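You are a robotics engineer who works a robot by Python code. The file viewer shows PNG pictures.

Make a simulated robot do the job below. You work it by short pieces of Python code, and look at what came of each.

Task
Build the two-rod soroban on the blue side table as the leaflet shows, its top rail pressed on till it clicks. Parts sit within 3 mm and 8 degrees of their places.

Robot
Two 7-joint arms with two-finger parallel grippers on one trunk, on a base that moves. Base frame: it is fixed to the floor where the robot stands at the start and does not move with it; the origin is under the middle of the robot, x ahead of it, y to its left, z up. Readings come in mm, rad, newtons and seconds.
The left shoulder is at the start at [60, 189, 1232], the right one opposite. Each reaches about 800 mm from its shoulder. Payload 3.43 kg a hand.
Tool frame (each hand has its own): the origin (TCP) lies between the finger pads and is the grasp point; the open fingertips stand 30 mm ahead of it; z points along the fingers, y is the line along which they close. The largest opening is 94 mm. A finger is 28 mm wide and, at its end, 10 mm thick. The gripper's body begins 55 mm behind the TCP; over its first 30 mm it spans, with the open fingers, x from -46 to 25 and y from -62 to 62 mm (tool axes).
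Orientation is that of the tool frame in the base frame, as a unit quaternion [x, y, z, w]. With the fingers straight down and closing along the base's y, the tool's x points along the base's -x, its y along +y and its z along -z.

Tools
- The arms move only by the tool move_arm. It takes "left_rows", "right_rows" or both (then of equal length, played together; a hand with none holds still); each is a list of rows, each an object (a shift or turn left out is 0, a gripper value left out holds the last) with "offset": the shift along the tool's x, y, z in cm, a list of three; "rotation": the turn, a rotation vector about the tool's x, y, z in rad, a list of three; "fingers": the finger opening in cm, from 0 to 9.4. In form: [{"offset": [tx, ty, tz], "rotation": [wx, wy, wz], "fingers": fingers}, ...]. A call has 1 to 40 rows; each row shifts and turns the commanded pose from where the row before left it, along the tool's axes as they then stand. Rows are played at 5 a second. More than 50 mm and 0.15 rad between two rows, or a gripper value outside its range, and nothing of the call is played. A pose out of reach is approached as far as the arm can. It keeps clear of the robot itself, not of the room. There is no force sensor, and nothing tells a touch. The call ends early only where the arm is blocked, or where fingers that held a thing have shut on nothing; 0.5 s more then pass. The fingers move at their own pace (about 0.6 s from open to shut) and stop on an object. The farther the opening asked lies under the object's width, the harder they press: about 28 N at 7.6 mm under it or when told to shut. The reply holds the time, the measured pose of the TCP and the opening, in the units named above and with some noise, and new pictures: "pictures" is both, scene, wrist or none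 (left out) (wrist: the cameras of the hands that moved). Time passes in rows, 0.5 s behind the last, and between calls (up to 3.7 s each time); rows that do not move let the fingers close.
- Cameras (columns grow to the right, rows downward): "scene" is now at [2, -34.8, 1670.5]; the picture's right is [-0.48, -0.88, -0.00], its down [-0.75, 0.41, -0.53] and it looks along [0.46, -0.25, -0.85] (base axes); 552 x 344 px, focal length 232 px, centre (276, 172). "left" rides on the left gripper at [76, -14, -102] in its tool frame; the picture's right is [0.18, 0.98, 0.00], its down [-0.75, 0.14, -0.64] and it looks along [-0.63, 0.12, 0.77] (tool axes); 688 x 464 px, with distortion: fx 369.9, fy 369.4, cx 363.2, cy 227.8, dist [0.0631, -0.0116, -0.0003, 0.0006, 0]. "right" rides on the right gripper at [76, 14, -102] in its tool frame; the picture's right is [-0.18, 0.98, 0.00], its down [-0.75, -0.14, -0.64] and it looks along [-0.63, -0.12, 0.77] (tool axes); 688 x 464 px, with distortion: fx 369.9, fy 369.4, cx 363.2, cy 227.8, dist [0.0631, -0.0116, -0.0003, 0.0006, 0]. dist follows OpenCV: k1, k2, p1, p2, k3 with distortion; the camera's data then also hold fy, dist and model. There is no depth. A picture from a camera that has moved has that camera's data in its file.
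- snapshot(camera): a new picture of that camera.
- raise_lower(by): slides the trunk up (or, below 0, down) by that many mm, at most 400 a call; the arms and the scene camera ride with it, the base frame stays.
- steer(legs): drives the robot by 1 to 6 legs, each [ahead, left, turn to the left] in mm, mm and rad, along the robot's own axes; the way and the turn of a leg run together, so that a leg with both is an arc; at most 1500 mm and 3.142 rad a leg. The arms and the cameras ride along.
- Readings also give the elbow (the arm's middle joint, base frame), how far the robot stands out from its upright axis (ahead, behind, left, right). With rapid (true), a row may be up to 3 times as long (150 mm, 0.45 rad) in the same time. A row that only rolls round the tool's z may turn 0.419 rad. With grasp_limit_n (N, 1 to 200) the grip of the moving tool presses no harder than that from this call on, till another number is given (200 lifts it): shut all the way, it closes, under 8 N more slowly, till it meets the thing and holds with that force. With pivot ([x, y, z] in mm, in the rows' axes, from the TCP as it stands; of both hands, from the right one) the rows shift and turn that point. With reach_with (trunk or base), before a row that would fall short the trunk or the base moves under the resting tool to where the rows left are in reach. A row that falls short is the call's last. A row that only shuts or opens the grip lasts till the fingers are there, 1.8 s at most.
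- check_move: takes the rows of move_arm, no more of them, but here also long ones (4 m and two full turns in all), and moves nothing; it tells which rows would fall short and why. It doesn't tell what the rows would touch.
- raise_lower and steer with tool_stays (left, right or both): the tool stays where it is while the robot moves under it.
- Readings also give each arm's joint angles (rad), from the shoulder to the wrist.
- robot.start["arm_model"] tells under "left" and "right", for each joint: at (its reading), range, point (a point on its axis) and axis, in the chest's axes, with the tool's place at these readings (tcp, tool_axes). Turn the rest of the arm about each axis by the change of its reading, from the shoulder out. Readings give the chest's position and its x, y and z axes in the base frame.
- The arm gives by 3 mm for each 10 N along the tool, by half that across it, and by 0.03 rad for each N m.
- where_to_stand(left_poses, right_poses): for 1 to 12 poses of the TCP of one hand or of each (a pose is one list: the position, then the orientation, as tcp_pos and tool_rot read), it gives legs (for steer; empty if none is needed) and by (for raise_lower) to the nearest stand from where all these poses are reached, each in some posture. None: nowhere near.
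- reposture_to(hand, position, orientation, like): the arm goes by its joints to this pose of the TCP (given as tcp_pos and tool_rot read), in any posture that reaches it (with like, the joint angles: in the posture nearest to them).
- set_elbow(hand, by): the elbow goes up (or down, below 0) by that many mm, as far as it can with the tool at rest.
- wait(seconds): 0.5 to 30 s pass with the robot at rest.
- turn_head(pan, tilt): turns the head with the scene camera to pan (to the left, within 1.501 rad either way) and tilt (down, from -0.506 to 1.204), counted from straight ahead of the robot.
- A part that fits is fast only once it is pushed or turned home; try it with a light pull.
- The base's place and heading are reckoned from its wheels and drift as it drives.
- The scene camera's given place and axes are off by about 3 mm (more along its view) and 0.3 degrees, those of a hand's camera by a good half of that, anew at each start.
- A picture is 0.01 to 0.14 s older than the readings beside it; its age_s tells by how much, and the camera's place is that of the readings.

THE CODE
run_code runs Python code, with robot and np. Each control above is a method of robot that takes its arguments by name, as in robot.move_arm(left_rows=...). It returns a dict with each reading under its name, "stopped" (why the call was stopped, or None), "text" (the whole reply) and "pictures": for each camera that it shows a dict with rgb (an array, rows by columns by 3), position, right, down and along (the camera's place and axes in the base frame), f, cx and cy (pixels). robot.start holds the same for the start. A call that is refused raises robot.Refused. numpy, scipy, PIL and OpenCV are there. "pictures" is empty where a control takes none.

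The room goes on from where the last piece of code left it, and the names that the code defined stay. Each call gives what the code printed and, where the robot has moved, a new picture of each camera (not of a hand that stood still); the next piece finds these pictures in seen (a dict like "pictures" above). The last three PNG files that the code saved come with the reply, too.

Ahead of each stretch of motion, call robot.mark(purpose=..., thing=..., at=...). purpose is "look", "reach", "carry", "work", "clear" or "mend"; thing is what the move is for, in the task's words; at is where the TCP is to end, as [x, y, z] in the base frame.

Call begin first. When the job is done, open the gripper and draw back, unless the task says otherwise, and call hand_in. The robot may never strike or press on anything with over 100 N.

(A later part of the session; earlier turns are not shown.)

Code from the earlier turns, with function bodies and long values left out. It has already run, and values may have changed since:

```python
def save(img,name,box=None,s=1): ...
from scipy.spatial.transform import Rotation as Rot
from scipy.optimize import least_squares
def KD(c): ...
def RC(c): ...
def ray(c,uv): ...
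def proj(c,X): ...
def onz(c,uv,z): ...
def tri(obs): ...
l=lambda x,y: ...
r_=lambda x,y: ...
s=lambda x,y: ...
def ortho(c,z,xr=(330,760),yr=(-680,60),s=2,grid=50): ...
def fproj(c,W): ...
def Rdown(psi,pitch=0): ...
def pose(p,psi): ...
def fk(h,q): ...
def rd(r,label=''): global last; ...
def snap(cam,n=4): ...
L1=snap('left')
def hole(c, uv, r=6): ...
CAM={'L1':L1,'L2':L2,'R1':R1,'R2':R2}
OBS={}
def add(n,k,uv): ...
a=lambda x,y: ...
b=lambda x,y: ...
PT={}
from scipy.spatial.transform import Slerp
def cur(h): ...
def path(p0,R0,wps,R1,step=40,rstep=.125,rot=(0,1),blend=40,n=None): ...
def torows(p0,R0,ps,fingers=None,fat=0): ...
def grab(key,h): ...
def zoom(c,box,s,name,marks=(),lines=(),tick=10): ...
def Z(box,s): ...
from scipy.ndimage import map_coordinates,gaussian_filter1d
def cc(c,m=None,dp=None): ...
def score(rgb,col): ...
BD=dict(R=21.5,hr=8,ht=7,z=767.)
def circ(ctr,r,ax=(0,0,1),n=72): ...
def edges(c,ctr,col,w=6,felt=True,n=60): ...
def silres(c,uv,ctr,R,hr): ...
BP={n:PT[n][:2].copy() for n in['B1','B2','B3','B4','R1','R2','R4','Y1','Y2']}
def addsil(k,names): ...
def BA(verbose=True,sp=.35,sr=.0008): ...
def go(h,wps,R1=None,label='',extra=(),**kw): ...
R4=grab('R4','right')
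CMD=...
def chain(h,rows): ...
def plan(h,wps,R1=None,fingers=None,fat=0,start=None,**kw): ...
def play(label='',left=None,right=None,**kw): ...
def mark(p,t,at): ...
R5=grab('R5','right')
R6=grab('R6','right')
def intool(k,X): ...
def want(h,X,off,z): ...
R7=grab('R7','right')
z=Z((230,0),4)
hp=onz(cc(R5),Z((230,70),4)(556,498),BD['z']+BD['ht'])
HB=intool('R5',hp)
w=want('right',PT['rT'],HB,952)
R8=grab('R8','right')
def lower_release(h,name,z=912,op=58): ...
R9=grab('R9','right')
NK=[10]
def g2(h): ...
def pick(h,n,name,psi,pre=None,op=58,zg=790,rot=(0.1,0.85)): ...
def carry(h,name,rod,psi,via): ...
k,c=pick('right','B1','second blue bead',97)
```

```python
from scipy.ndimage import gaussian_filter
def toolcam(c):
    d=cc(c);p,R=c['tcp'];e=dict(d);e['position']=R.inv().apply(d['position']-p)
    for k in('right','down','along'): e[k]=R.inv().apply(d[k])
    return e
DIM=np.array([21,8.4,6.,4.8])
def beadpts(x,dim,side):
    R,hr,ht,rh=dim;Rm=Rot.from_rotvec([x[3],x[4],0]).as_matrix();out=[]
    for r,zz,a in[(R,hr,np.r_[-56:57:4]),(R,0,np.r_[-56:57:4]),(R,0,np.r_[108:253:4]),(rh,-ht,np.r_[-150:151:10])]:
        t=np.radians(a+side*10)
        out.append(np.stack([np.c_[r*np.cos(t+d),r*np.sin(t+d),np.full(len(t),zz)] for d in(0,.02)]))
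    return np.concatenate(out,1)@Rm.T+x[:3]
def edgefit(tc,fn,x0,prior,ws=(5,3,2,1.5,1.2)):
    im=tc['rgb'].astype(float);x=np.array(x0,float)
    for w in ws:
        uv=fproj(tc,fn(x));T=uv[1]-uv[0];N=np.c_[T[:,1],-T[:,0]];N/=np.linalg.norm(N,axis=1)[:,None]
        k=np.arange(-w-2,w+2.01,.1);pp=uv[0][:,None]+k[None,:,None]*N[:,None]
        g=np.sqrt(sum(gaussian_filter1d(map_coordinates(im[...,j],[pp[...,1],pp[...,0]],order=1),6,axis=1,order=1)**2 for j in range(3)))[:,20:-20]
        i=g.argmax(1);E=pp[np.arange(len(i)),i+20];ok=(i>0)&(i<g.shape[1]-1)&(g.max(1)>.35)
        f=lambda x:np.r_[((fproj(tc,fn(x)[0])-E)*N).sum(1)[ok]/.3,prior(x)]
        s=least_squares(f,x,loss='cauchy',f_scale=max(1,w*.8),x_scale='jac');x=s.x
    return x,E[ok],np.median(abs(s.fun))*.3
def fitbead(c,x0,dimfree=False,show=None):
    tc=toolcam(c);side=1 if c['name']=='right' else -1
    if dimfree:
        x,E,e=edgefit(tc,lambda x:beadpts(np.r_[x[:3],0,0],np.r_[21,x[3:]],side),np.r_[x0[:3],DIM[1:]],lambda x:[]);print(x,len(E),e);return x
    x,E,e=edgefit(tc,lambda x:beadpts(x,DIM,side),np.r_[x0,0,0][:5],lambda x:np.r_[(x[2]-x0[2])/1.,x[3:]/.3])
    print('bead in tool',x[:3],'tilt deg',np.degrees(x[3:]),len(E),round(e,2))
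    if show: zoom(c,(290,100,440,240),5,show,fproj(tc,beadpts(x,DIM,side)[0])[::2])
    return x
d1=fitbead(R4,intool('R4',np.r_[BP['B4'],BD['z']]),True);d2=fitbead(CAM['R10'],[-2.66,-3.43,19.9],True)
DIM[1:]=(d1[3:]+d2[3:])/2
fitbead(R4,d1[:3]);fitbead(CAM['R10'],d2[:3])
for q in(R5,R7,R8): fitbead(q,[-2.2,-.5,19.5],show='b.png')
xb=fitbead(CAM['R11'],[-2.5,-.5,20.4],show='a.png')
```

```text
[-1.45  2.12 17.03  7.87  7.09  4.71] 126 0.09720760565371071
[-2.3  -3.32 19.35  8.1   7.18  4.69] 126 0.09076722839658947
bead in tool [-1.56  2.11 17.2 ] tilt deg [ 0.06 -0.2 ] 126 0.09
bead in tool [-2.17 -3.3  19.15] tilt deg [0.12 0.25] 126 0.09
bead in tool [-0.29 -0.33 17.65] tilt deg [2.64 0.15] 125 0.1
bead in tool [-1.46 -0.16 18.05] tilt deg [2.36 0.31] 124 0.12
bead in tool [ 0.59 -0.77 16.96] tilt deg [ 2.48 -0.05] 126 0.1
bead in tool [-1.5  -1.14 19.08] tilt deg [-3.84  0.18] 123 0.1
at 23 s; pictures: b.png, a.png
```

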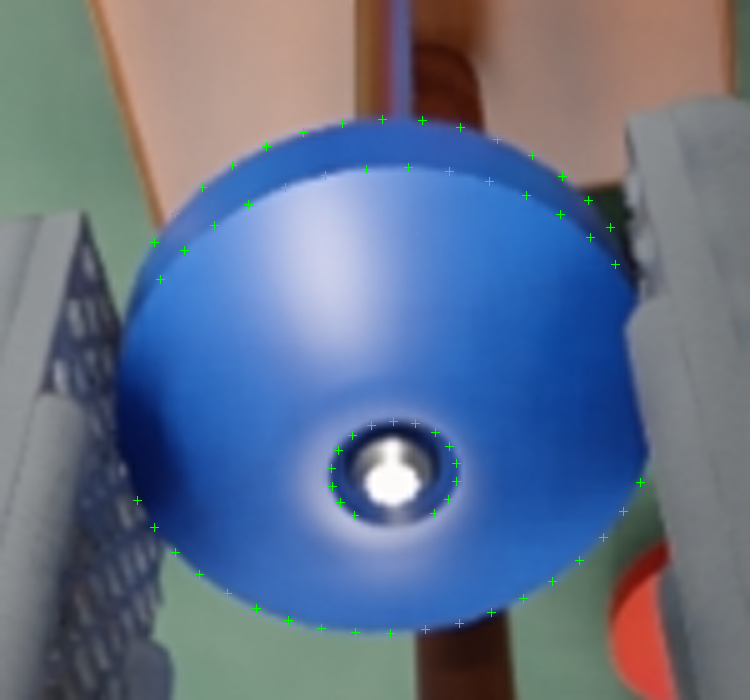

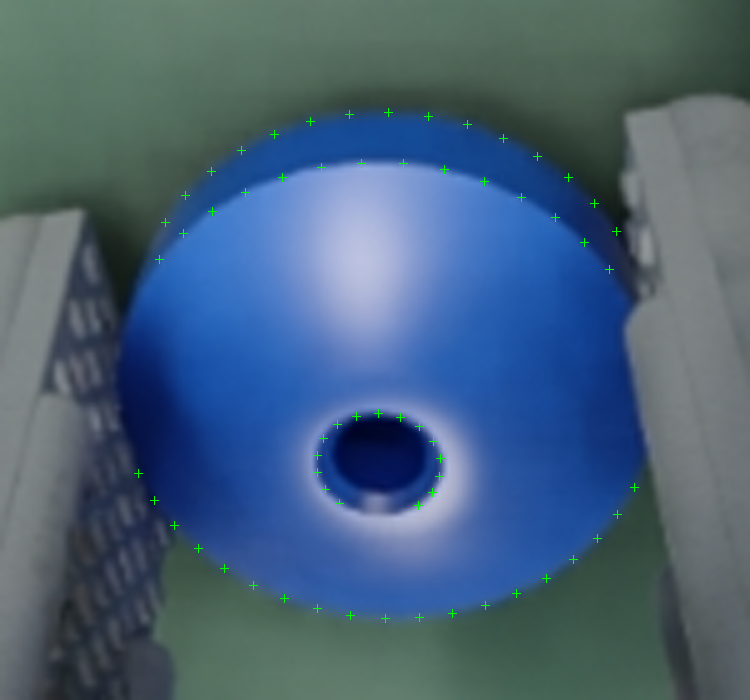

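```python
def inhand(k,show=None):
    c=CAM[k];z0=c['tcp'][0][2]-BD['z']-.4;tc=toolcam(c);side=1 if c['name']=='right' else -1
    best=None
    for x0 in(-3,0,3):
        x,E,e=edgefit(tc,lambda x:beadpts(x,DIM,side),np.r_[x0,0,z0,0,0],lambda x:np.r_[[(x[2]-z0)/.3]*12,x[3:]/.3])
        if best is None or e/len(E)<best[0]: best=(e/len(E),x,len(E),e)
    x=best[1];print('in hand',x[:3],np.degrees(x[3:]),best[2:]);assert best[2]>95 and best[3]<.3
    return x
def carry(h,name,rod,psi,via,xb,zend=912):
    R=Rdown(psi)*Rot.from_rotvec([xb[3],xb[4],0]).inv()
    p=CMD[h][0];w=np.r_[(np.array(rod)-R.apply(xb[:3]))[:2],986]
    rows=plan(h,[[p[0],p[1],870],[*via,1003],[w[0],w[1],1003],w],R,blend=[45,45,15],step=46,rot=(.12,.9))
    t=robot.check_move(**{h+'_rows':rows})['text'];assert t.startswith('every'),t
    mark('carry',name,[w[0],w[1],zend]);play('carry',**{h:rows});return g2(h)
def tip(c,X,r):
    # centre of the bright flat top near the predicted place
    d=cc(c);uv=fproj(d,X);rp=r*370/np.linalg.norm(X-d['position'])
    if not(rp<uv[0]<688-rp and rp<uv[1]<275): return None
    g=c['rgb'].astype(float).min(2);G=gaussian_filter(g,rp*.55)-gaussian_filter(g,rp*1.3)
    yy,xx=np.mgrid[:464,:688];m=np.hypot(xx-uv[0],yy-uv[1])<3.5*rp/r;i=np.argmax(np.where(m,G,-1e9));u=np.array([xx.flat[i],yy.flat[i]],float)
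    X0=onz(d,u,X[2]);t=np.radians(np.arange(0,360,12))
    fn=lambda x:np.stack([np.c_[x[0]+x[2]*np.cos(t+q),x[1]+x[2]*np.sin(t+q),np.full(len(t),X[2])] for q in(0,.02)])
    x,E,e=edgefit(d,fn,[X0[0],X0[1],r],lambda x:[(x[2]-r)/.2],ws=(2,1.3,1))
    return fproj(d,np.r_[x[:2],X[2]]),x[2]
for k in('R6','R7','R8','R9'):
    for n,r in(('rO',1.8),('rT',1.8),('pL',3.5)):
        print(k,n,tip(CAM[k],PT[n],r),OBS[n].get(k))
xb=inhand('R11')
k,c=carry('right','second blue bead',PT['rT'],97,(545,-370),xb)
fitbead(c,xb)
zoom(c,(290,0,440,270),4,'b.png',[fproj(cc(c),PT[n]) for n in('rO','rT','pR','pL','cFL','blu2','blu3')])
```

```text
R6 rO None None
R6 rT (array([365.59, 115.16]), np.float64(1.9957410224998064)) [365.12 113.62]
R6 pL (array([382.2 , 187.95]), np.float64(3.02640976488931)) None
R7 rO (array([343.53,  19.91]), np.float64(1.843811594822033)) [343.88  19.38]
R7 rT (array([359.88, 153.4 ]), np.float64(1.788942486574174)) None
R7 pL (array([387.18, 236.92]), np.float64(3.4348078372928037)) [385.12 230.38]
R8 rO (array([334.55,  45.62]), np.float64(1.8462907752786373)) None
R8 rT (array([367.94, 196.33]), np.float64(2.004605888011454)) None
R8 pL (array([384.7 , 272.29]), np.float64(3.461874190367873)) None
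R9 rO (array([325.08,  95.54]), np.float64(1.6713906265981773)) None
R9 rT (array([369.15, 268.77]), np.float64(1.293804206165812)) None
R9 pL None None
in hand [-1.65 -1.17 19.35] [-3.8  -0.03] (124, np.float64(0.09686687604300441))
carry stopped: None t 25.4
  left [489.1, 41.2, 1051.8] ypr [-44.82 -38.15  -0.32] open 93.9
  right [545.8, -199.6, 985.6] ypr [96.9  -0.02 -3.65] open 40.7
  base [79.9, -253.7, 0.095] chest [81.1, -253.4, 1165.0]
   right rows 12 cmd [ 544.99 -200.99  986.  ] err [ 0.81  1.39 -0.4 ] [ 0.59  2.63 -1.81]
bead in tool [-1.73 -0.84 19.66] tilt deg [-3.76  0.35] 121 0.1
at 25 s; pictures: scene, right, b.png
```

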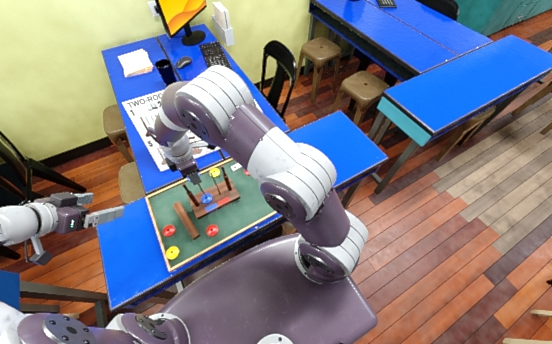

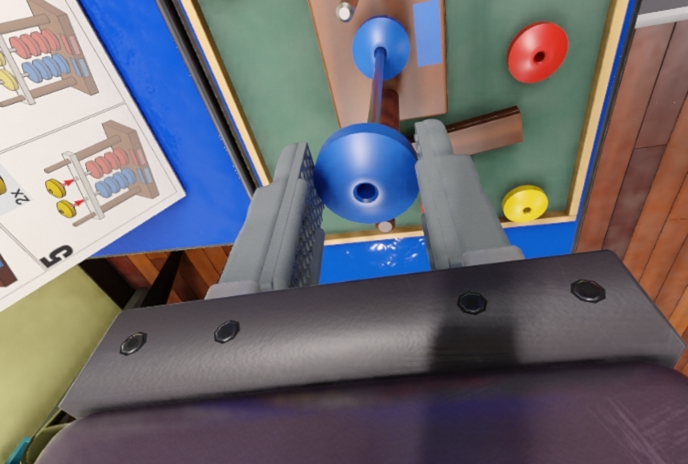

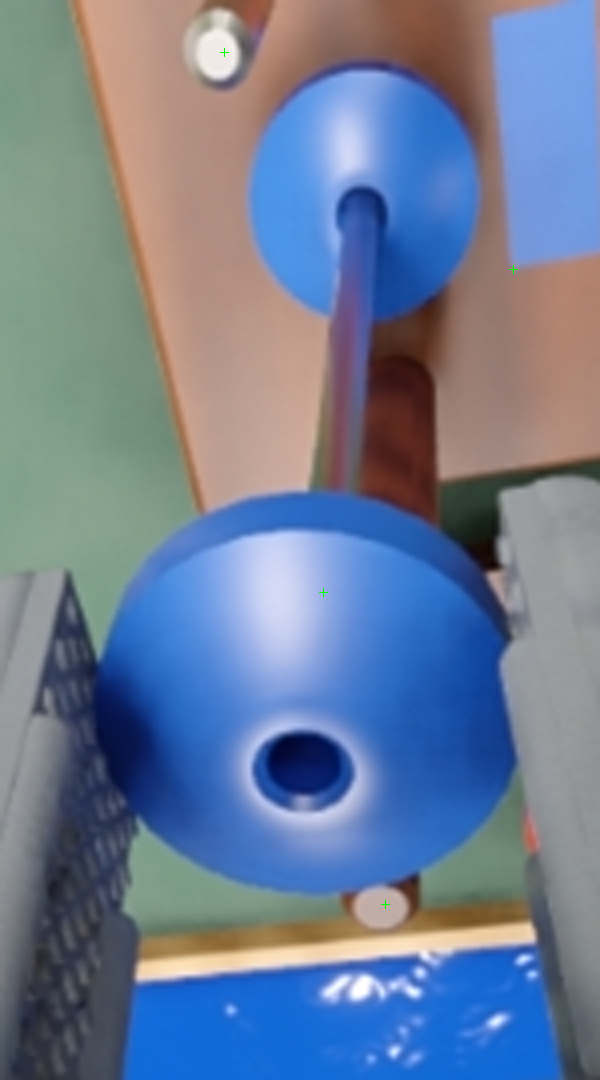

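```python
z=Z((290,0),4);z9=Z((230,0),3)
for zz in(941,942,943,944,945):
    a=onz(cc(R8),[(334.55,45.62),(367.94,196.33)],zz);b=onz(cc(R9),[z9(288,317),z9(421,822)],zz)
    print(zz,np.linalg.norm(a[0]-a[1]).round(2),np.linalg.norm(b[0]-b[1]).round(2),a[:,:2].ravel(),b[:,:2].ravel(),onz(cc(R6),(365.59,115.16),zz)[:2],onz(cc(R7),(343.53,19.91),zz)[:2],onz(cc(R7),OBS['pL']['R7'],zz+2)[:2],onz(cc(c),z(217,54),zz)[:2],onz(cc(c),z(380,907),zz+2)[:2])
for k_ in('L1','L2'):
    q=onz(cc(CAM[k_]),[OBS[n][k_] for n in('pL','rT','rO','pR')],943);print(np.linalg.norm(np.diff(q,axis=0),axis=1),q[:,:2].ravel())
print('bead world',c['tcp'][0]+c['tcp'][1].apply(xb[:3]))
```

```text
941 53.14 52.79 [ 553.11 -249.93  546.74 -197.17] [ 552.4  -249.21  545.86 -196.83] [ 547.   -197.67] [ 553.04 -250.69] [ 541.34 -155.89] [ 553.66 -250.48] [ 542.17 -155.21]
942 52.68 52.1 [ 553.03 -250.17  546.71 -197.88] [ 552.27 -249.6   545.82 -197.91] [ 546.98 -198.1 ] [ 552.98 -250.88] [ 541.36 -156.75] [ 553.54 -250.66] [ 542.13 -156.06]
943 52.22 51.41 [ 552.94 -250.42  546.68 -198.58] [ 552.15 -250.    545.78 -198.99] [ 546.96 -198.52] [ 552.92 -251.07] [ 541.39 -157.6 ] [ 553.42 -250.85] [ 542.09 -156.91]
944 51.75 50.72 [ 552.86 -250.67  546.65 -199.29] [ 552.02 -250.39  545.74 -200.07] [ 546.94 -198.95] [ 552.86 -251.27] [ 541.41 -158.46] [ 553.3  -251.03] [ 542.04 -157.75]
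945 51.29 50.03 [ 552.77 -250.92  546.62 -199.99] [ 551.9  -250.79  545.7  -201.15] [ 546.92 -199.38] [ 552.81 -251.46] [ 541.43 -159.31] [ 553.18 -251.22] [ 542.  -158.6]
[42.66 51.61 42.41] [ 543.08 -157.27  546.07 -199.83  552.33 -251.06  559.57 -292.85]
[43.14 51.39 42.63] [ 543.33 -156.68  545.12 -199.78  551.65 -250.76  559.96 -292.57]
bead world [ 547.98 -197.67  966.37]
at 25 s; pictures: none, as the robot has not moved
```

```python
ROW={'pL':(68.4,945),'rT':(25.9,943.2),'rO':(-25.9,943.2),'pR':(-68.4,945)}
FR=dict(c=np.array([550.3,-225.]),a=np.radians(96.9))
def rowpt(n): return np.r_[FR['c']+ROW[n][0]*np.array([np.cos(FR['a']),np.sin(FR['a'])]),ROW[n][1]]
def rowfit(c,obs):
    d=cc(c);Q={n:onz(d,uv,ROW[n][1])[:2] for n,uv in obs.items()}
    f=lambda x:np.r_[np.concatenate([x[:2]+ROW[n][0]*np.array([np.cos(x[2]),np.sin(x[2])])-q for n,q in Q.items()]),(x[2]-FR['a'])*15]
    s=least_squares(f,np.r_[FR['c'],FR['a']]);FR['c']=s.x[:2];FR['a']=s.x[2];print('frame',s.x[:2],np.degrees(s.x[2]).round(2),'res',s.fun)
def thread(h,rod,xb,z=950):
    p,R=cur(h);e=(rowpt(rod)-p-R.apply(xb[:3]))[:2];print('offset',e)
    q=CMD[h][0][:2]+.8*e
    if np.linalg.norm(e)>1.5:
        play('align',**{h:plan(h,[[*q,981]])});p,R=cur(h);e=(rowpt(rod)-p-R.apply(xb[:3]))[:2];print('offset',e);q=q+.6*e
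        assert np.linalg.norm(e)<2.2
    play('thread',**{h:plan(h,[[*q,978],[*q,z]],step=9,blend=2)})
    return g2(h)
rowfit(c,dict(rO=z(217,54),pL=z(380,907)))
k,c=thread('right','rT',xb);fitbead(c,xb)
zoom(c,(290,0,440,270),3,'b.png',[fproj(cc(c),rowpt(n)) for n in ROW])
```

```text
frame [ 550.28 -224.99] 96.87 res [-0.02  0.18  0.02 -0.18 -0.01]
offset [-0.79 -1.61]
align stopped: None t 26.7
  left [489.0, 41.4, 1051.7] ypr [-44.82 -38.15  -0.32] open 93.9
  right [543.8, -201.6, 981.6] ypr [96.9  -0.1  -3.74] open 40.7
  base [79.9, -253.7, 0.095] chest [81.0, -253.3, 1165.0]
   right rows 1 cmd [ 544.36 -202.28  981.  ] err [-0.56  0.68  0.6 ] [ 2.08  1.3  -1.76]
offset [1.18 0.36]
thread stopped: None t 28.0
  left [488.5, 40.9, 1052.3] ypr [-44.81 -38.08  -0.21] open 93.9
  right [544.9, -200.9, 951.0] ypr [96.9  -0.1  -3.74] open 40.7
  base [79.9, -253.7, 0.095] chest [80.3, -252.8, 1164.8]
   right rows 5 cmd [ 545.07 -202.07  950.  ] err [-0.17  1.17  1.  ] [ 2.08  1.3  -1.76]
bead in tool [-0.42 -1.18 19.77] tilt deg [-3.67  0.12] 122 0.13
at 28 s; pictures: scene, right, b.png
```

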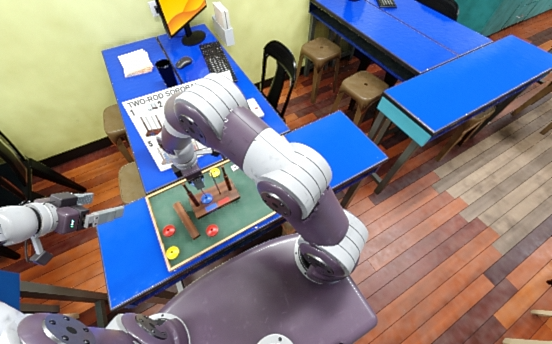

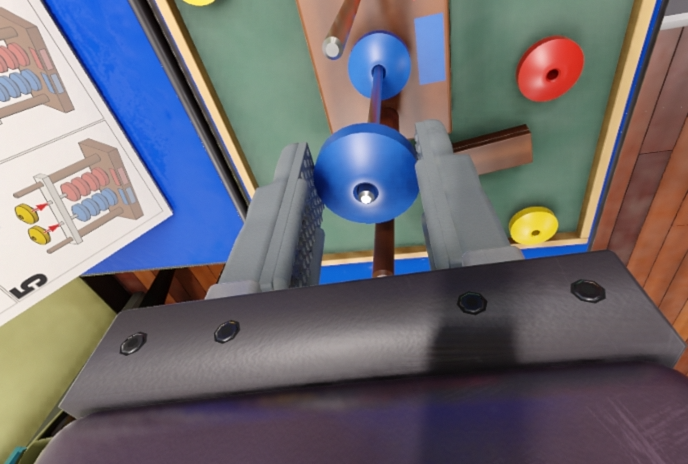

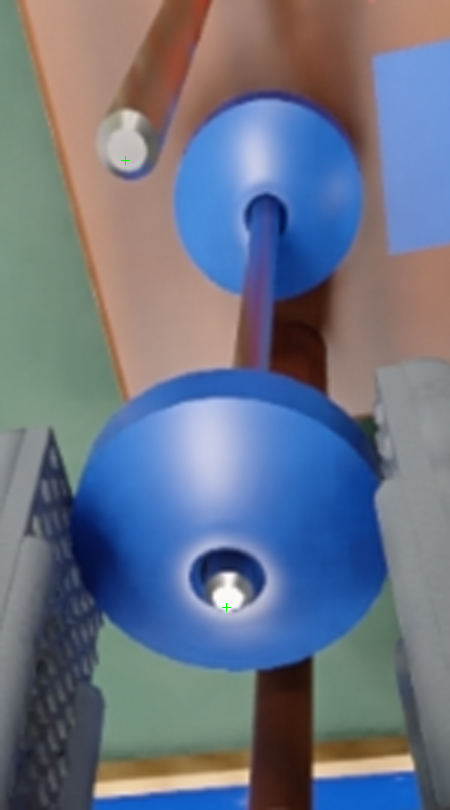

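```python
lower_release('right','second blue bead',z=915)
k,c=g2('right');zoom(c,(230,0,530,290),2,'a.png')
k,c=pick('right','B2','third blue bead',97)
xb=inhand(k)
k,c=carry('right','third blue bead',rowpt('rT'),97,(570,-360),xb)
fitbead(c,xb)
zoom(c,(290,0,440,270),4,'b.png',[fproj(cc(c),rowpt(n)) for n in ROW])
```

```text
lower stopped: None t 29.0
  left [488.4, 40.7, 1052.4] ypr [-44.81 -38.08  -0.21] open 93.9
  right [545.1, -199.9, 916.1] ypr [97.06 -0.18 -3.66] open 40.7
  base [79.9, -253.7, 0.095] chest [80.3, -252.7, 1164.8]
   right rows 2 cmd [ 545.07 -202.07  915.  ] err [0.03 2.17 1.1 ] [3.31 2.8  1.11]
open stopped: None t 29.7
  left [488.6, 40.6, 1052.4] ypr [-44.81 -38.08  -0.21] open 93.9
  right [544.1, -201.7, 916.1] ypr [96.9  -0.03 -3.49] open 57.6
  base [79.9, -253.8, 0.095] chest [80.4, -253.2, 1164.8]
   right rows 1 cmd [ 545.07 -202.07  915.  ] err [-0.97  0.37  1.1 ] [ 0.41  5.45 -1.8 ]
reach stopped: None t 33.4
  left [488.9, 40.0, 1052.9] ypr [-44.92 -37.96  -0.22] open 93.9
  right [591.5, -466.7, 790.6] ypr [96.97 -0.32 -0.02] open 57.6
  base [79.9, -253.7, 0.095] chest [82.0, -254.0, 1164.4]
   right rows 13 cmd [ 590.08 -466.39  790.  ] err [ 1.42 -0.31  0.6 ] [ 5.64  0.35 -0.51]
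bead seen [-0.42  1.82] 58 in tool [-2.23  1.57 19.31]
close stopped: None t 34.3
  left [488.9, 40.0, 1052.9] ypr [-44.92 -37.96  -0.22] open 93.9
  right [592.0, -466.9, 790.8] ypr [96.81 -0.34  0.3 ] open 40.7
  base [79.9, -253.7, 0.095] chest [82.0, -254.0, 1164.4]
   right rows 1 cmd [ 590.08 -466.39  790.  ] err [ 1.92 -0.51  0.8 ] [ 5.3   5.99 -3.33]
in hand [ 0.69  0.57 18.95] [1.9  0.06] (125, np.float64(0.10028401788273561))
carry stopped: None t 37.0
  left [489.5, 41.8, 1051.8] ypr [-44.92 -37.96  -0.22] open 93.9
  right [550.3, -193.8, 987.2] ypr [96.74  0.13  1.88] open 40.7
  base [79.9, -253.7, 0.095] chest [81.3, -252.7, 1164.9]
   right rows 11 cmd [ 548.3  -198.47  986.  ] err [2.   4.67 1.2 ] [-3.24 -0.86 -4.61]
bead in tool [ 0.58  2.53 19.51] tilt deg [1.88 0.37] 121 0.1
at 37 s; pictures: scene, right, a.png, b.png
```

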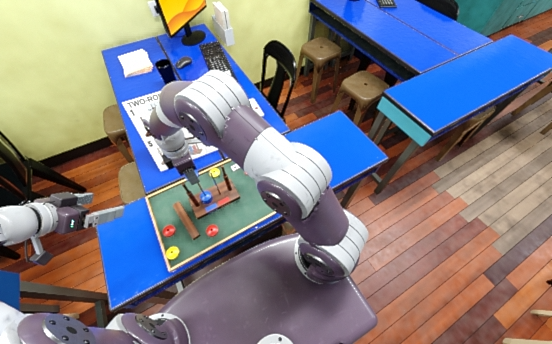

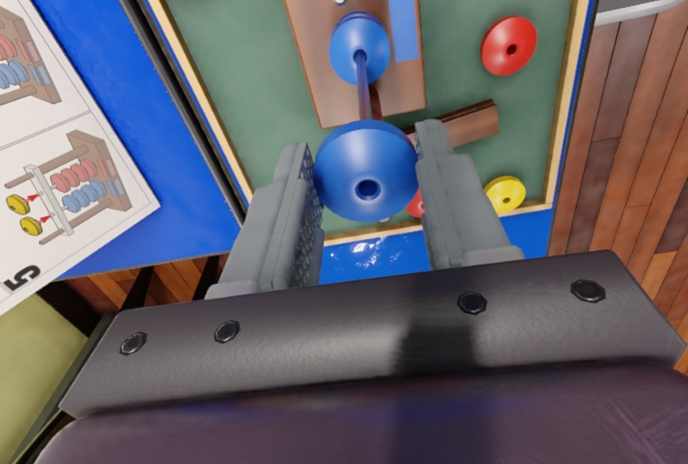

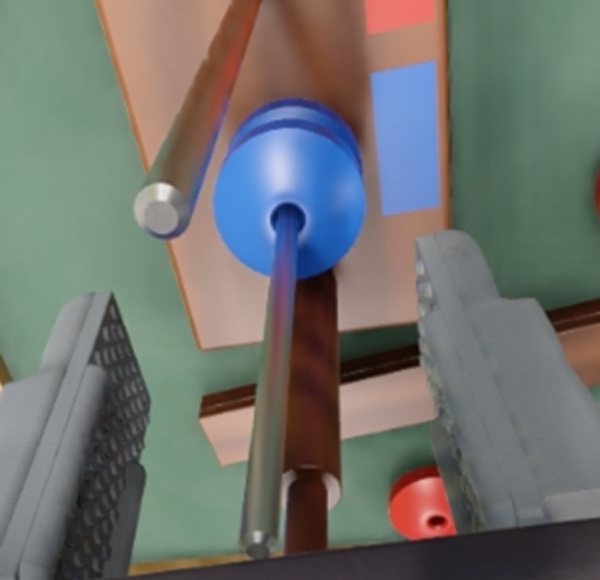

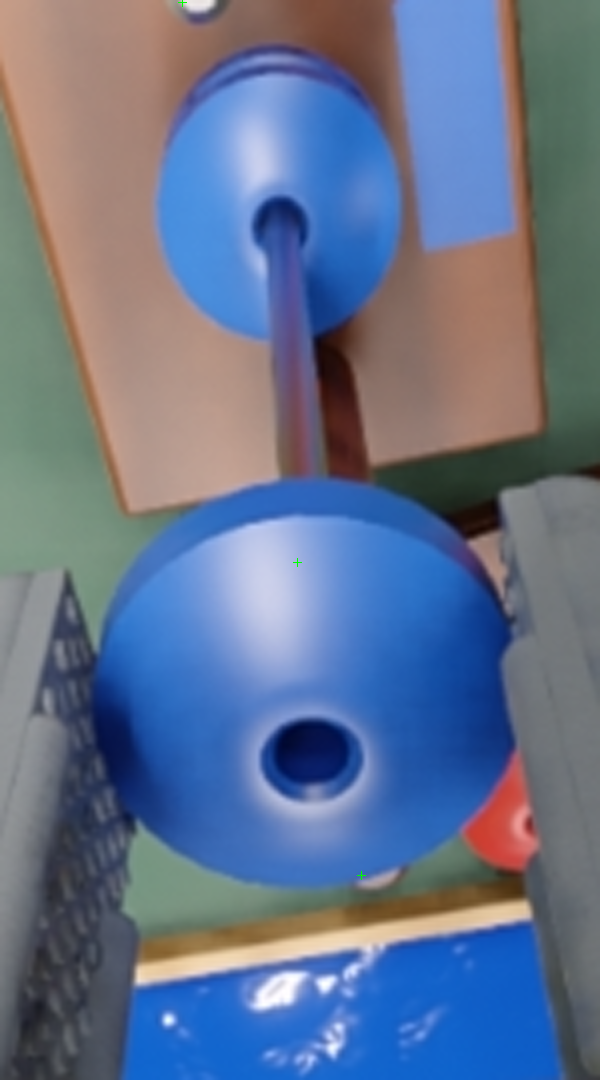

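```python
NOM={}
for h in('left','right'):
    cs=[c for c in CAM.values() if c['name']==h]
    ps=np.array([c['tcp'][1].inv().apply(c['position']-c['tcp'][0]) for c in cs]);Rs=Rot.concatenate([c['tcp'][1].inv()*Rot.from_matrix(RC(c).T) for c in cs])
    NOM[h]=(np.median(ps,0),Rs.mean());print(h,NOM[h][0],ps.std(0),(Rs*Rs.mean().inv()).as_rotvec().std(0)*1e3)
def camtcp(c):
    p,R=NOM[c['name']];Rt=Rot.from_matrix(RC(c).T)*R.inv();return c['position']-Rt.apply(p),Rt
for kk,q in CAM.items():
    if q['name']=='right': print(kk,camtcp(q)[0]-q['tcp'][0],q['sd'])
for i in range(3):
    q=snap('right',1);print(camtcp(q)[0],q['age_s'])
print(CMD['right'][0])
q=snap('right');zoom(q,(290,0,440,270),4,'b.png',[fproj(cc(q),rowpt(n)) for n in ROW])
```

```text
left [  76.2   -13.26 -102.82] [0.49 0.64 1.06] [0.83 2.25 0.31]
right [  76.34   13.4  -102.42] [0.82 0.97 0.55] [1.35 1.11 1.33]
R1 [-0.01  1.04 -0.54] [0. 0. 0.]
R2 [ 0.75 -0.47  0.99] [0. 0. 0.]
R3 [ 0.07 -0.2  -0.09] [0. 0. 0.]
R4 [-1.48  0.43  0.23] [0. 0. 0.]
R5 [-0.06 -0.27 -0.59] [0. 0. 0.]
R6 [ 0.05  0.75 -0.02] [0. 0. 0.]
R7 [-0.34  0.78 -0.88] [0. 0. 0.]
R8 [ 0.48 -1.3   0.32] [0. 0. 0.]
R9 [-1.97 -0.52  0.46] [0. 0. 0.]
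R10 [-0.09  1.45  0.96] [0. 0. 0.]
R11 [0.25 0.53 0.14] [0. 0. 0.]
R12 [-0.08  0.55 -0.16] [0. 0. 0.]
R13 [ 0.39 -0.83 -0.09] [0. 0. 0.]
R14 [ 0.61 -1.17 -0.99] [0. 0. 0.]
R15 [-1.03  1.26  0.48] [0. 0. 0.]
R16 [-1.02 -0.78  0.49] [0. 0. 0.]
R17 [-2.92 -0.87 -0.12] [0. 0. 0.]
[ 547.38 -194.67  987.08] 0.101
[ 547.38 -194.67  987.08] 0.101
[ 547.38 -194.67  987.08] 0.101
[ 548.3  -198.47  986.  ]
at 37 s; pictures: b.png
```

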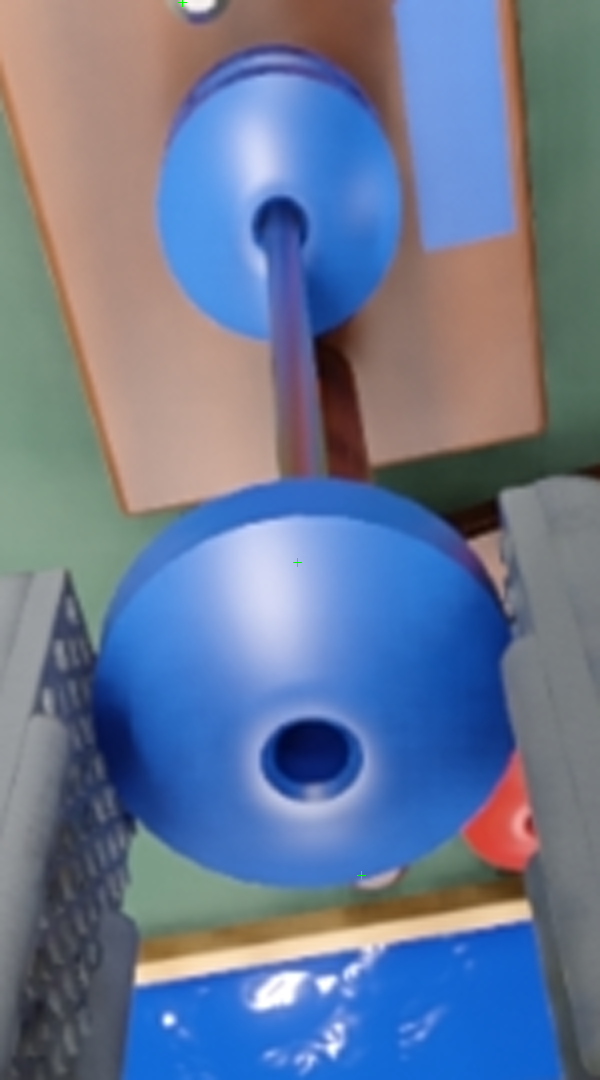

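```python
def toolcam(c):
    d=cc(c);p,R=camtcp(c);e=dict(d);e['position']=R.inv().apply(d['position']-p)
    for k in('right','down','along'): e[k]=R.inv().apply(d[k])
    return e
def grab(key,h):
    c=snap(h,2);c['rtcp']=cur(h);p,R=camtcp(c);pm=(p+cur(h)[0])/2;c['position']=c['position']+pm-p;c['tcp']=(pm,R);CAM[key]=c;return c
def offs(c,rod,xb):
    p,R=camtcp(c);e=(rowpt(rod)-p-R.apply(xb[:3]))[:2];print('offset',e,'track err',p-CMD[c['name']][0]);return e
k,c=g2('right');xb=inhand('R16')
rowfit(c,dict(rO=z(199,-3),pL=z(377,868)));e=offs(c,'rT',xb)
play('align',right=plan('right',[[*(CMD['right'][0][:2]+.5*e),981]],n=2))
k,c=g2('right')
zoom(c,(290,0,440,270),4,'b.png',[fproj(cc(c),rowpt(n)) for n in ROW])
```

```text
in hand [ 0.18 -0.47 19.13] [1.69 0.21] (125, np.float64(0.09420027780658698))
frame [ 550.12 -225.09] 97.29 res [ 0.02 -0.29 -0.02  0.29  0.11]
offset [-1.85 -4.94] track err [0.54 4.23 1.14]
align stopped: None t 38.2
  left [489.4, 42.1, 1051.7] ypr [-44.79 -37.98  -0.27] open 93.9
  right [546.9, -198.2, 982.6] ypr [96.74  0.14  1.71] open 40.7
  base [79.9, -253.7, 0.095] chest [81.2, -252.5, 1164.9]
   right rows 2 cmd [ 547.37 -200.94  981.  ] err [-0.47  2.74  1.6 ] [-3.07 -3.68 -4.61]
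at 38 s; pictures: scene, right, b.png
```

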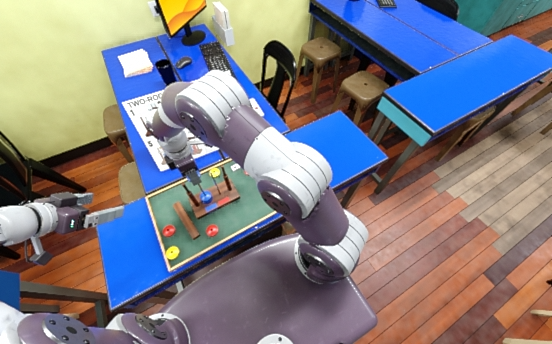

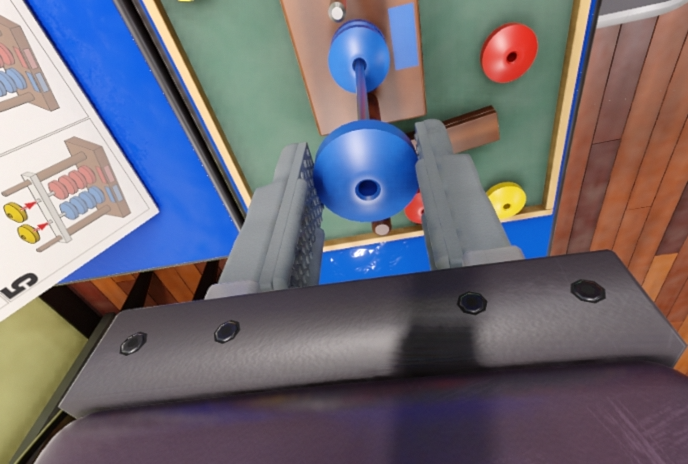

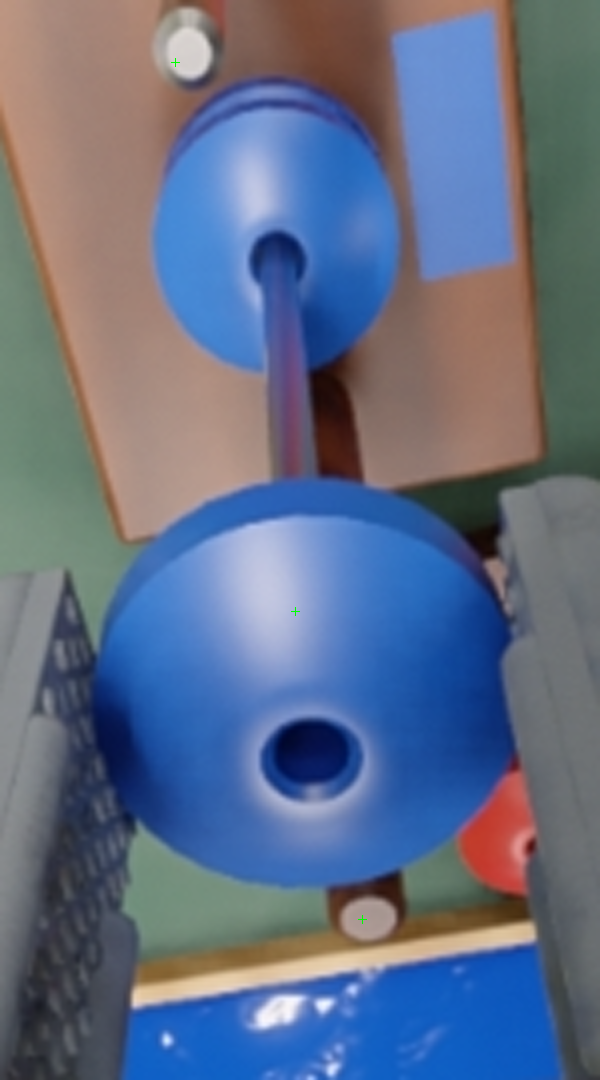

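```python
rowfit(c,dict(rO=z(189,53),pL=z(368,918)));e=offs(c,'rT',xb)
assert np.linalg.norm(e)<3
def thread(h,e,z=950,gain=.8):
    q=CMD[h][0][:2]+gain*e
    rows=plan(h,[[*q,min(CMD[h][0][2]-1,981)]],n=1);rows+=plan(h,[[*q,z]],step=9,start=chain(h,rows))
    play('thread',**{h:rows})
    k,c=g2(h);fitbead(c,xb);zoom(c,(290,0,440,270),3,'t.png',[fproj(cc(c),rowpt(n)) for n in ROW]);return k,c
k,c=thread('right',e)
```

```text
frame [ 549.03 -225.4 ] 96.97 res [-0.01  0.23  0.01 -0.23 -0.08]
offset [-0.4 -1.2] track err [-0.97  2.65  1.63]
thread stopped: None t 39.9
  left [488.9, 41.8, 1052.4] ypr [-44.79 -37.98  -0.27] open 93.9
  right [546.3, -200.6, 952.5] ypr [96.65 -0.09  1.62] open 40.7
  base [79.9, -253.6, 0.095] chest [81.5, -252.0, 1164.1]
   right rows 6 cmd [ 547.05 -201.9   950.  ] err [-0.75  1.3   2.5 ] [ 1.23 -4.86 -6.17]
bead in tool [-0.1  -0.5  19.53] tilt deg [ 1.62 -0.3 ] 124 0.1
at 40 s; pictures: scene, right, t.png
```

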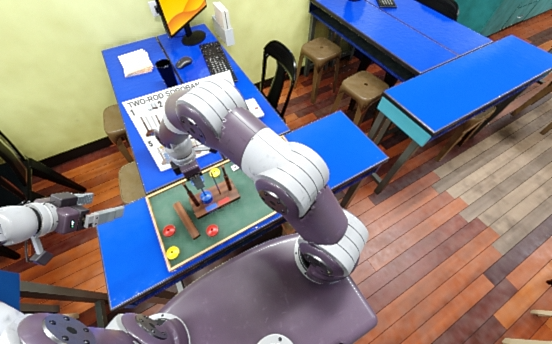

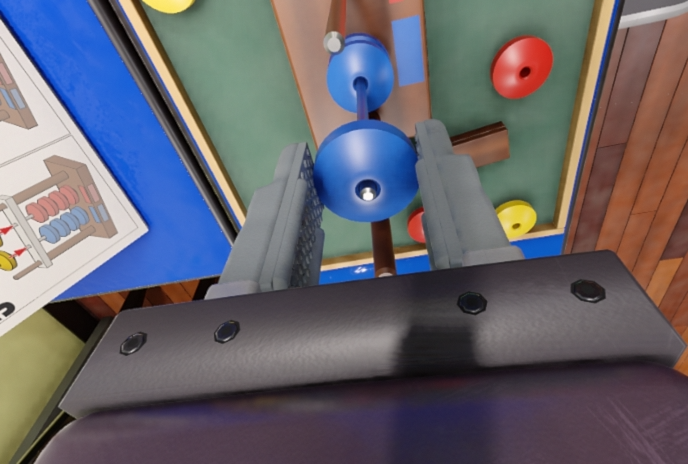

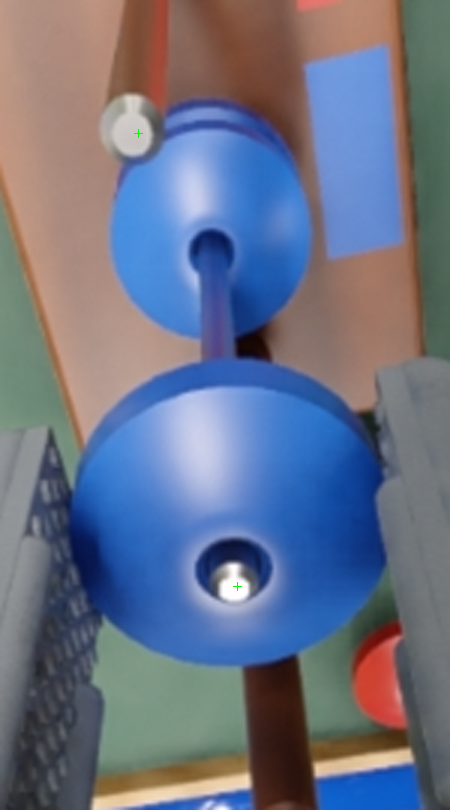

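```python
def path(p0,R0,wps,R1,step=40,rstep=.125,rot=(0,1),blend=40,n=None):
    pts=[np.array(p0,float)]+[np.array(w,float) for w in wps];D=[pts[0]]
    for i in range(1,len(pts)-1):
        a,b,c=pts[i-1:i+2];la,lc=np.linalg.norm(b-a),np.linalg.norm(c-b)
        bl=blend[i-1] if np.ndim(blend) else blend
        A=b+(a-b)/la*min(bl,la*(.5 if i>1 else .9));C=b+(c-b)/lc*min(bl,lc*(.5 if i<len(pts)-2 else .9))
        D+=[(1-t)**2*A+2*t*(1-t)*b+t*t*C for t in np.linspace(0,1,12)]
    D=np.array(D+[pts[-1]]);s=np.r_[0,np.cumsum(np.linalg.norm(np.diff(D,axis=0),axis=1)+1e-9)];L=s[-1]
    sl=Slerp([0,1],Rot.concatenate([R0,R1]))
    for N in ([n] if n else range(1,41)):
        v=np.ones(N)
        if N>=3: v[0]=.6;v[-1]=.4
        if N>=6: v[0]=.4;v[1]=.8;v[-2]=.7;v[-1]=.3
        if N>=8: v[-4:]=[.8,.55,.3,.12]
        u=np.r_[0,np.cumsum(v)/v.sum()]
        w=np.clip((u-rot[0])/(rot[1]-rot[0]),0,1)
        if np.diff(u).max()*L<=step and np.diff(w).max()*(R0.inv()*R1).magnitude()<=rstep: break
    return [(np.array([np.interp(a*L,s,D[:,k]) for k in range(3)]),sl(b)) for a,b in zip(u[1:],w[1:])]
def carry(h,name,rod,psi,via,xb,zend=914,rot=(.12,.9)):
    R=Rdown(psi)*Rot.from_rotvec([xb[3],xb[4],0]).inv()
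    p=CMD[h][0];w=np.r_[(np.array(rod)-R.apply(xb[:3]))[:2],982.5]
    rows=plan(h,[[p[0],p[1],870],[*via,1003],[w[0],w[1],1003],w],R,blend=[45,45,15],step=46,rot=rot)
    t=robot.check_move(**{h+'_rows':rows})['text'];assert t.startswith('every'),t
    mark('carry',name,[w[0],w[1],zend]);play('carry',**{h:rows});k,c=g2(h);fitbead(c,xb)
    zoom(c,(290,0,440,270),4,'b.png',[fproj(cc(c),rowpt(n)) for n in ROW]);return k,c
lower_release('right','third blue bead',z=914)
k,c=g2('right');zoom(c,(230,0,530,290),2,'a.png')
k,c=pick('right','B3','fourth blue bead',97)
xb=inhand(k)
k,c=carry('right','fourth blue bead',rowpt('rT'),97,(578,-370),xb)
```

```text
lower stopped: None t 40.8
  left [488.9, 41.6, 1052.4] ypr [-44.79 -37.98  -0.27] open 93.9
  right [547.2, -200.1, 917.9] ypr [96.65 -0.09  1.62] open 40.6
  base [79.9, -253.7, 0.095] chest [81.4, -252.2, 1164.1]
   right rows 2 cmd [ 547.05 -201.9   914.  ] err [0.15 1.8  3.9 ] [ 1.23 -4.86 -6.17]
open stopped: None t 41.5
  left [488.9, 41.4, 1052.5] ypr [-44.79 -37.98  -0.27] open 93.9
  right [546.3, -200.1, 916.3] ypr [96.81 -0.03  1.86] open 57.7
  base [79.9, -253.8, 0.095] chest [82.0, -252.5, 1163.9]
   right rows 1 cmd [ 547.05 -201.9   914.  ] err [-0.75  1.8   2.3 ] [-0.39 -0.71 -3.33]
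reach stopped: None t 45.7
  left [489.2, 39.7, 1052.3] ypr [-44.79 -37.98  -0.27] open 93.9
  right [625.6, -571.1, 792.3] ypr [96.97 -0.09  0.08] open 57.7
  base [79.9, -253.7, 0.095] chest [81.8, -253.3, 1164.0]
   right rows 16 cmd [ 624.24 -572.65  790.  ] err [1.36 1.55 2.3 ] [ 1.32  1.5  -0.51]
bead seen [0.55 0.49] 58 in tool [ 0.79 -1.01 20.72]
close stopped: None t 46.6
  left [489.2, 39.7, 1052.3] ypr [-44.79 -37.98  -0.27] open 93.9
  right [625.1, -571.4, 792.1] ypr [96.81 -0.01  0.16] open 40.6
  base [79.9, -253.7, 0.095] chest [81.8, -253.3, 1164.0]
   right rows 1 cmd [ 624.24 -572.65  790.  ] err [0.86 1.25 2.1 ] [-0.17  2.82 -3.33]
in hand [ 1.23 -0.72 20.61] [-1.5  -0.28] (126, np.float64(0.10225360490513442))
carry stopped: None t 50.7
  left [488.3, 41.4, 1052.7] ypr [-44.86 -38.11  -0.19] open 93.9
  right [544.6, -196.3, 984.3] ypr [96.81  0.   -1.38] open 40.6
  base [79.9, -253.7, 0.095] chest [82.0, -252.0, 1164.6]
   right rows 15 cmd [ 544.48 -198.53  982.5 ] err [0.12 2.23 1.8 ] [ 4.53  2.6  -3.28]
bead in tool [ 1.26 -0.69 20.48] tilt deg [-1.69 -0.12] 123 0.1
at 51 s; pictures: scene, right, a.png, b.png
```

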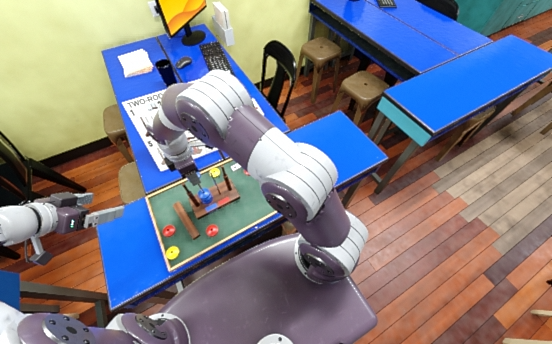

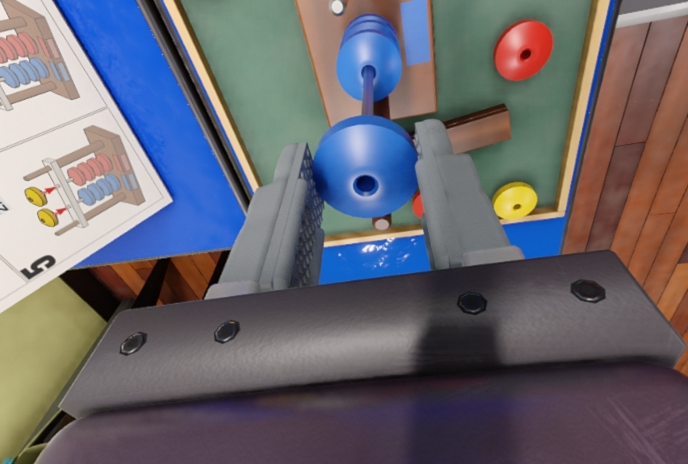

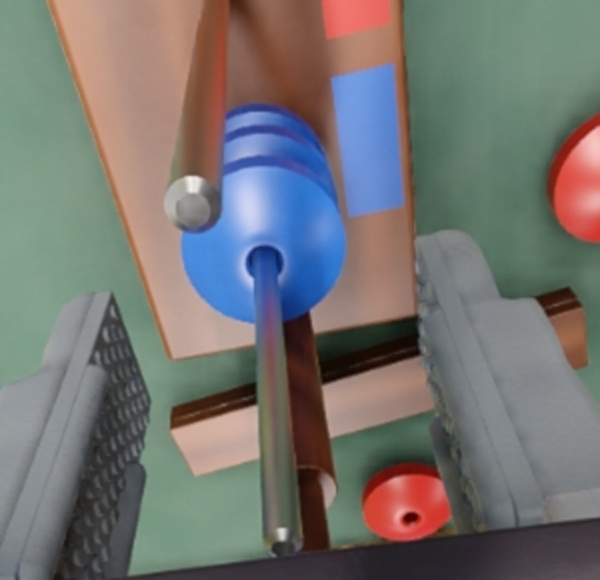

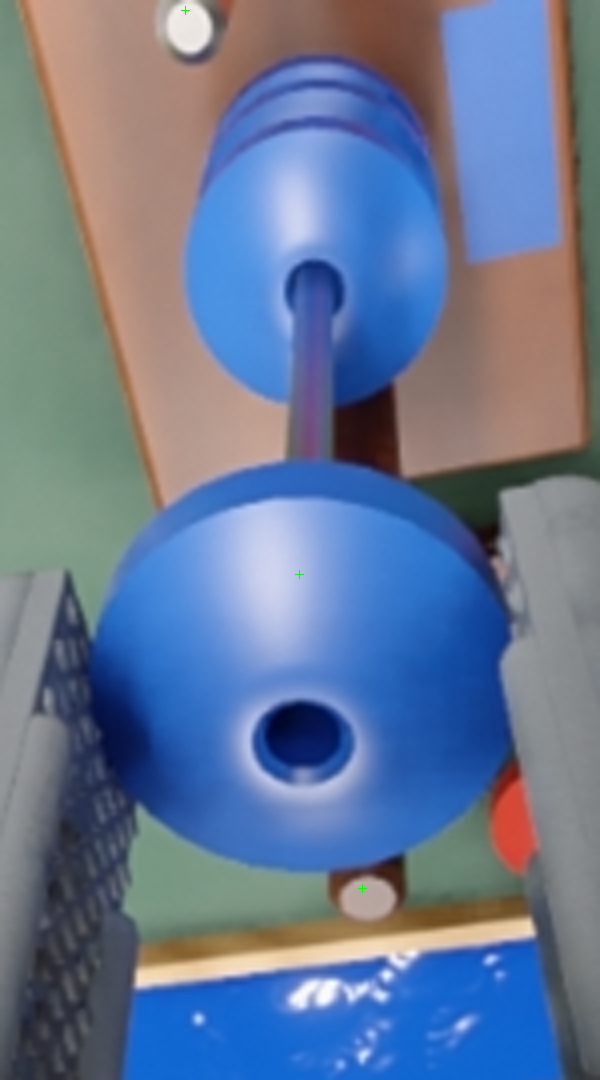

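```python
rowfit(c,dict(rO=z(189,27),pL=z(367,899)));e=offs(c,'rT',xb)
assert np.linalg.norm(e)<3
k,c=thread('right',e)
```

```text
frame [ 548.69 -223.91] 97.16 res [-0.05  0.32  0.05 -0.32  0.05]
offset [ 0.24 -1.44] track err [-0.56  2.9   2.43]
thread stopped: None t 52.2
  left [488.5, 41.8, 1052.5] ypr [-44.86 -38.11  -0.19] open 93.9
  right [545.2, -197.9, 951.8] ypr [96.81 -0.08 -1.47] open 40.6
  base [79.9, -253.7, 0.095] chest [81.4, -251.2, 1164.7]
   right rows 6 cmd [ 544.67 -199.68  950.  ] err [0.53 1.78 1.8 ] [ 6.03  1.28 -3.25]
bead in tool [ 1.15 -0.76 20.71] tilt deg [-1.51 -0.45] 122 0.1
at 52 s; pictures: scene, right, t.png
```

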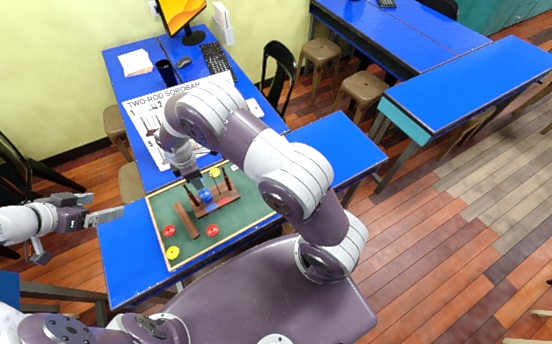

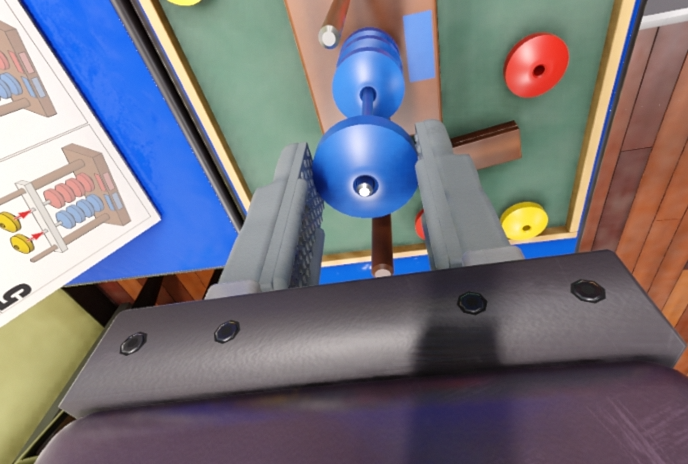

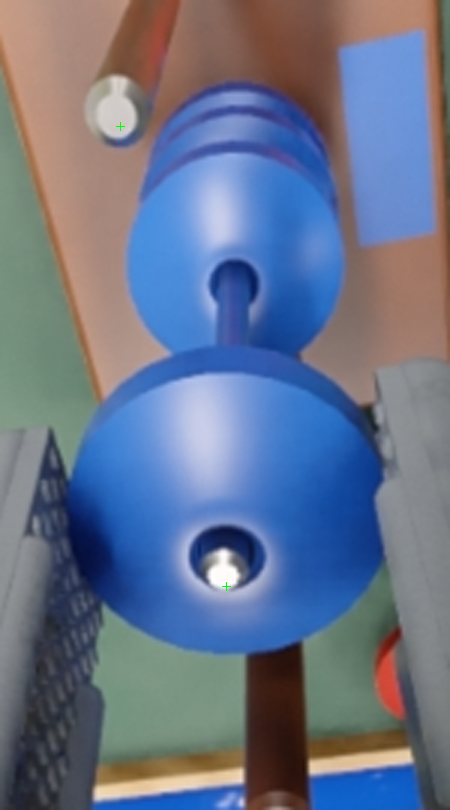

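```python
lower_release('right','fourth blue bead',z=912)
k,c=g2('right');zoom(c,(230,0,530,290),2,'a.png')
save(np.hstack([ortho(cc(CAM['R10']),771,(390,750),(-560,-300),2.5),ortho(cc(L1),771,(390,750),(-560,-300),2.5)]),'b.png')
```

```text
lower stopped: None t 53.2
  left [488.2, 41.5, 1052.7] ypr [-44.86 -38.11  -0.19] open 93.9
  right [544.9, -197.7, 912.7] ypr [96.96  0.43 -1.76] open 40.6
  base [79.9, -253.7, 0.095] chest [81.1, -251.5, 1164.7]
   right rows 2 cmd [ 544.67 -199.68  912.  ] err [0.23 1.98 0.7 ] [-2.13 -4.88 -0.53]
open stopped: None t 53.7
  left [488.2, 41.2, 1052.8] ypr [-44.75 -38.02  -0.39] open 93.9
  right [544.2, -199.9, 913.8] ypr [96.89  0.51 -1.67] open 57.8
  base [79.9, -253.7, 0.095] chest [81.3, -252.8, 1164.5]
   right rows 1 cmd [ 544.67 -199.68  912.  ] err [-0.47 -0.22  1.8 ] [-3.62 -3.58 -1.88]
at 54 s; pictures: scene, right, a.png, b.png
```

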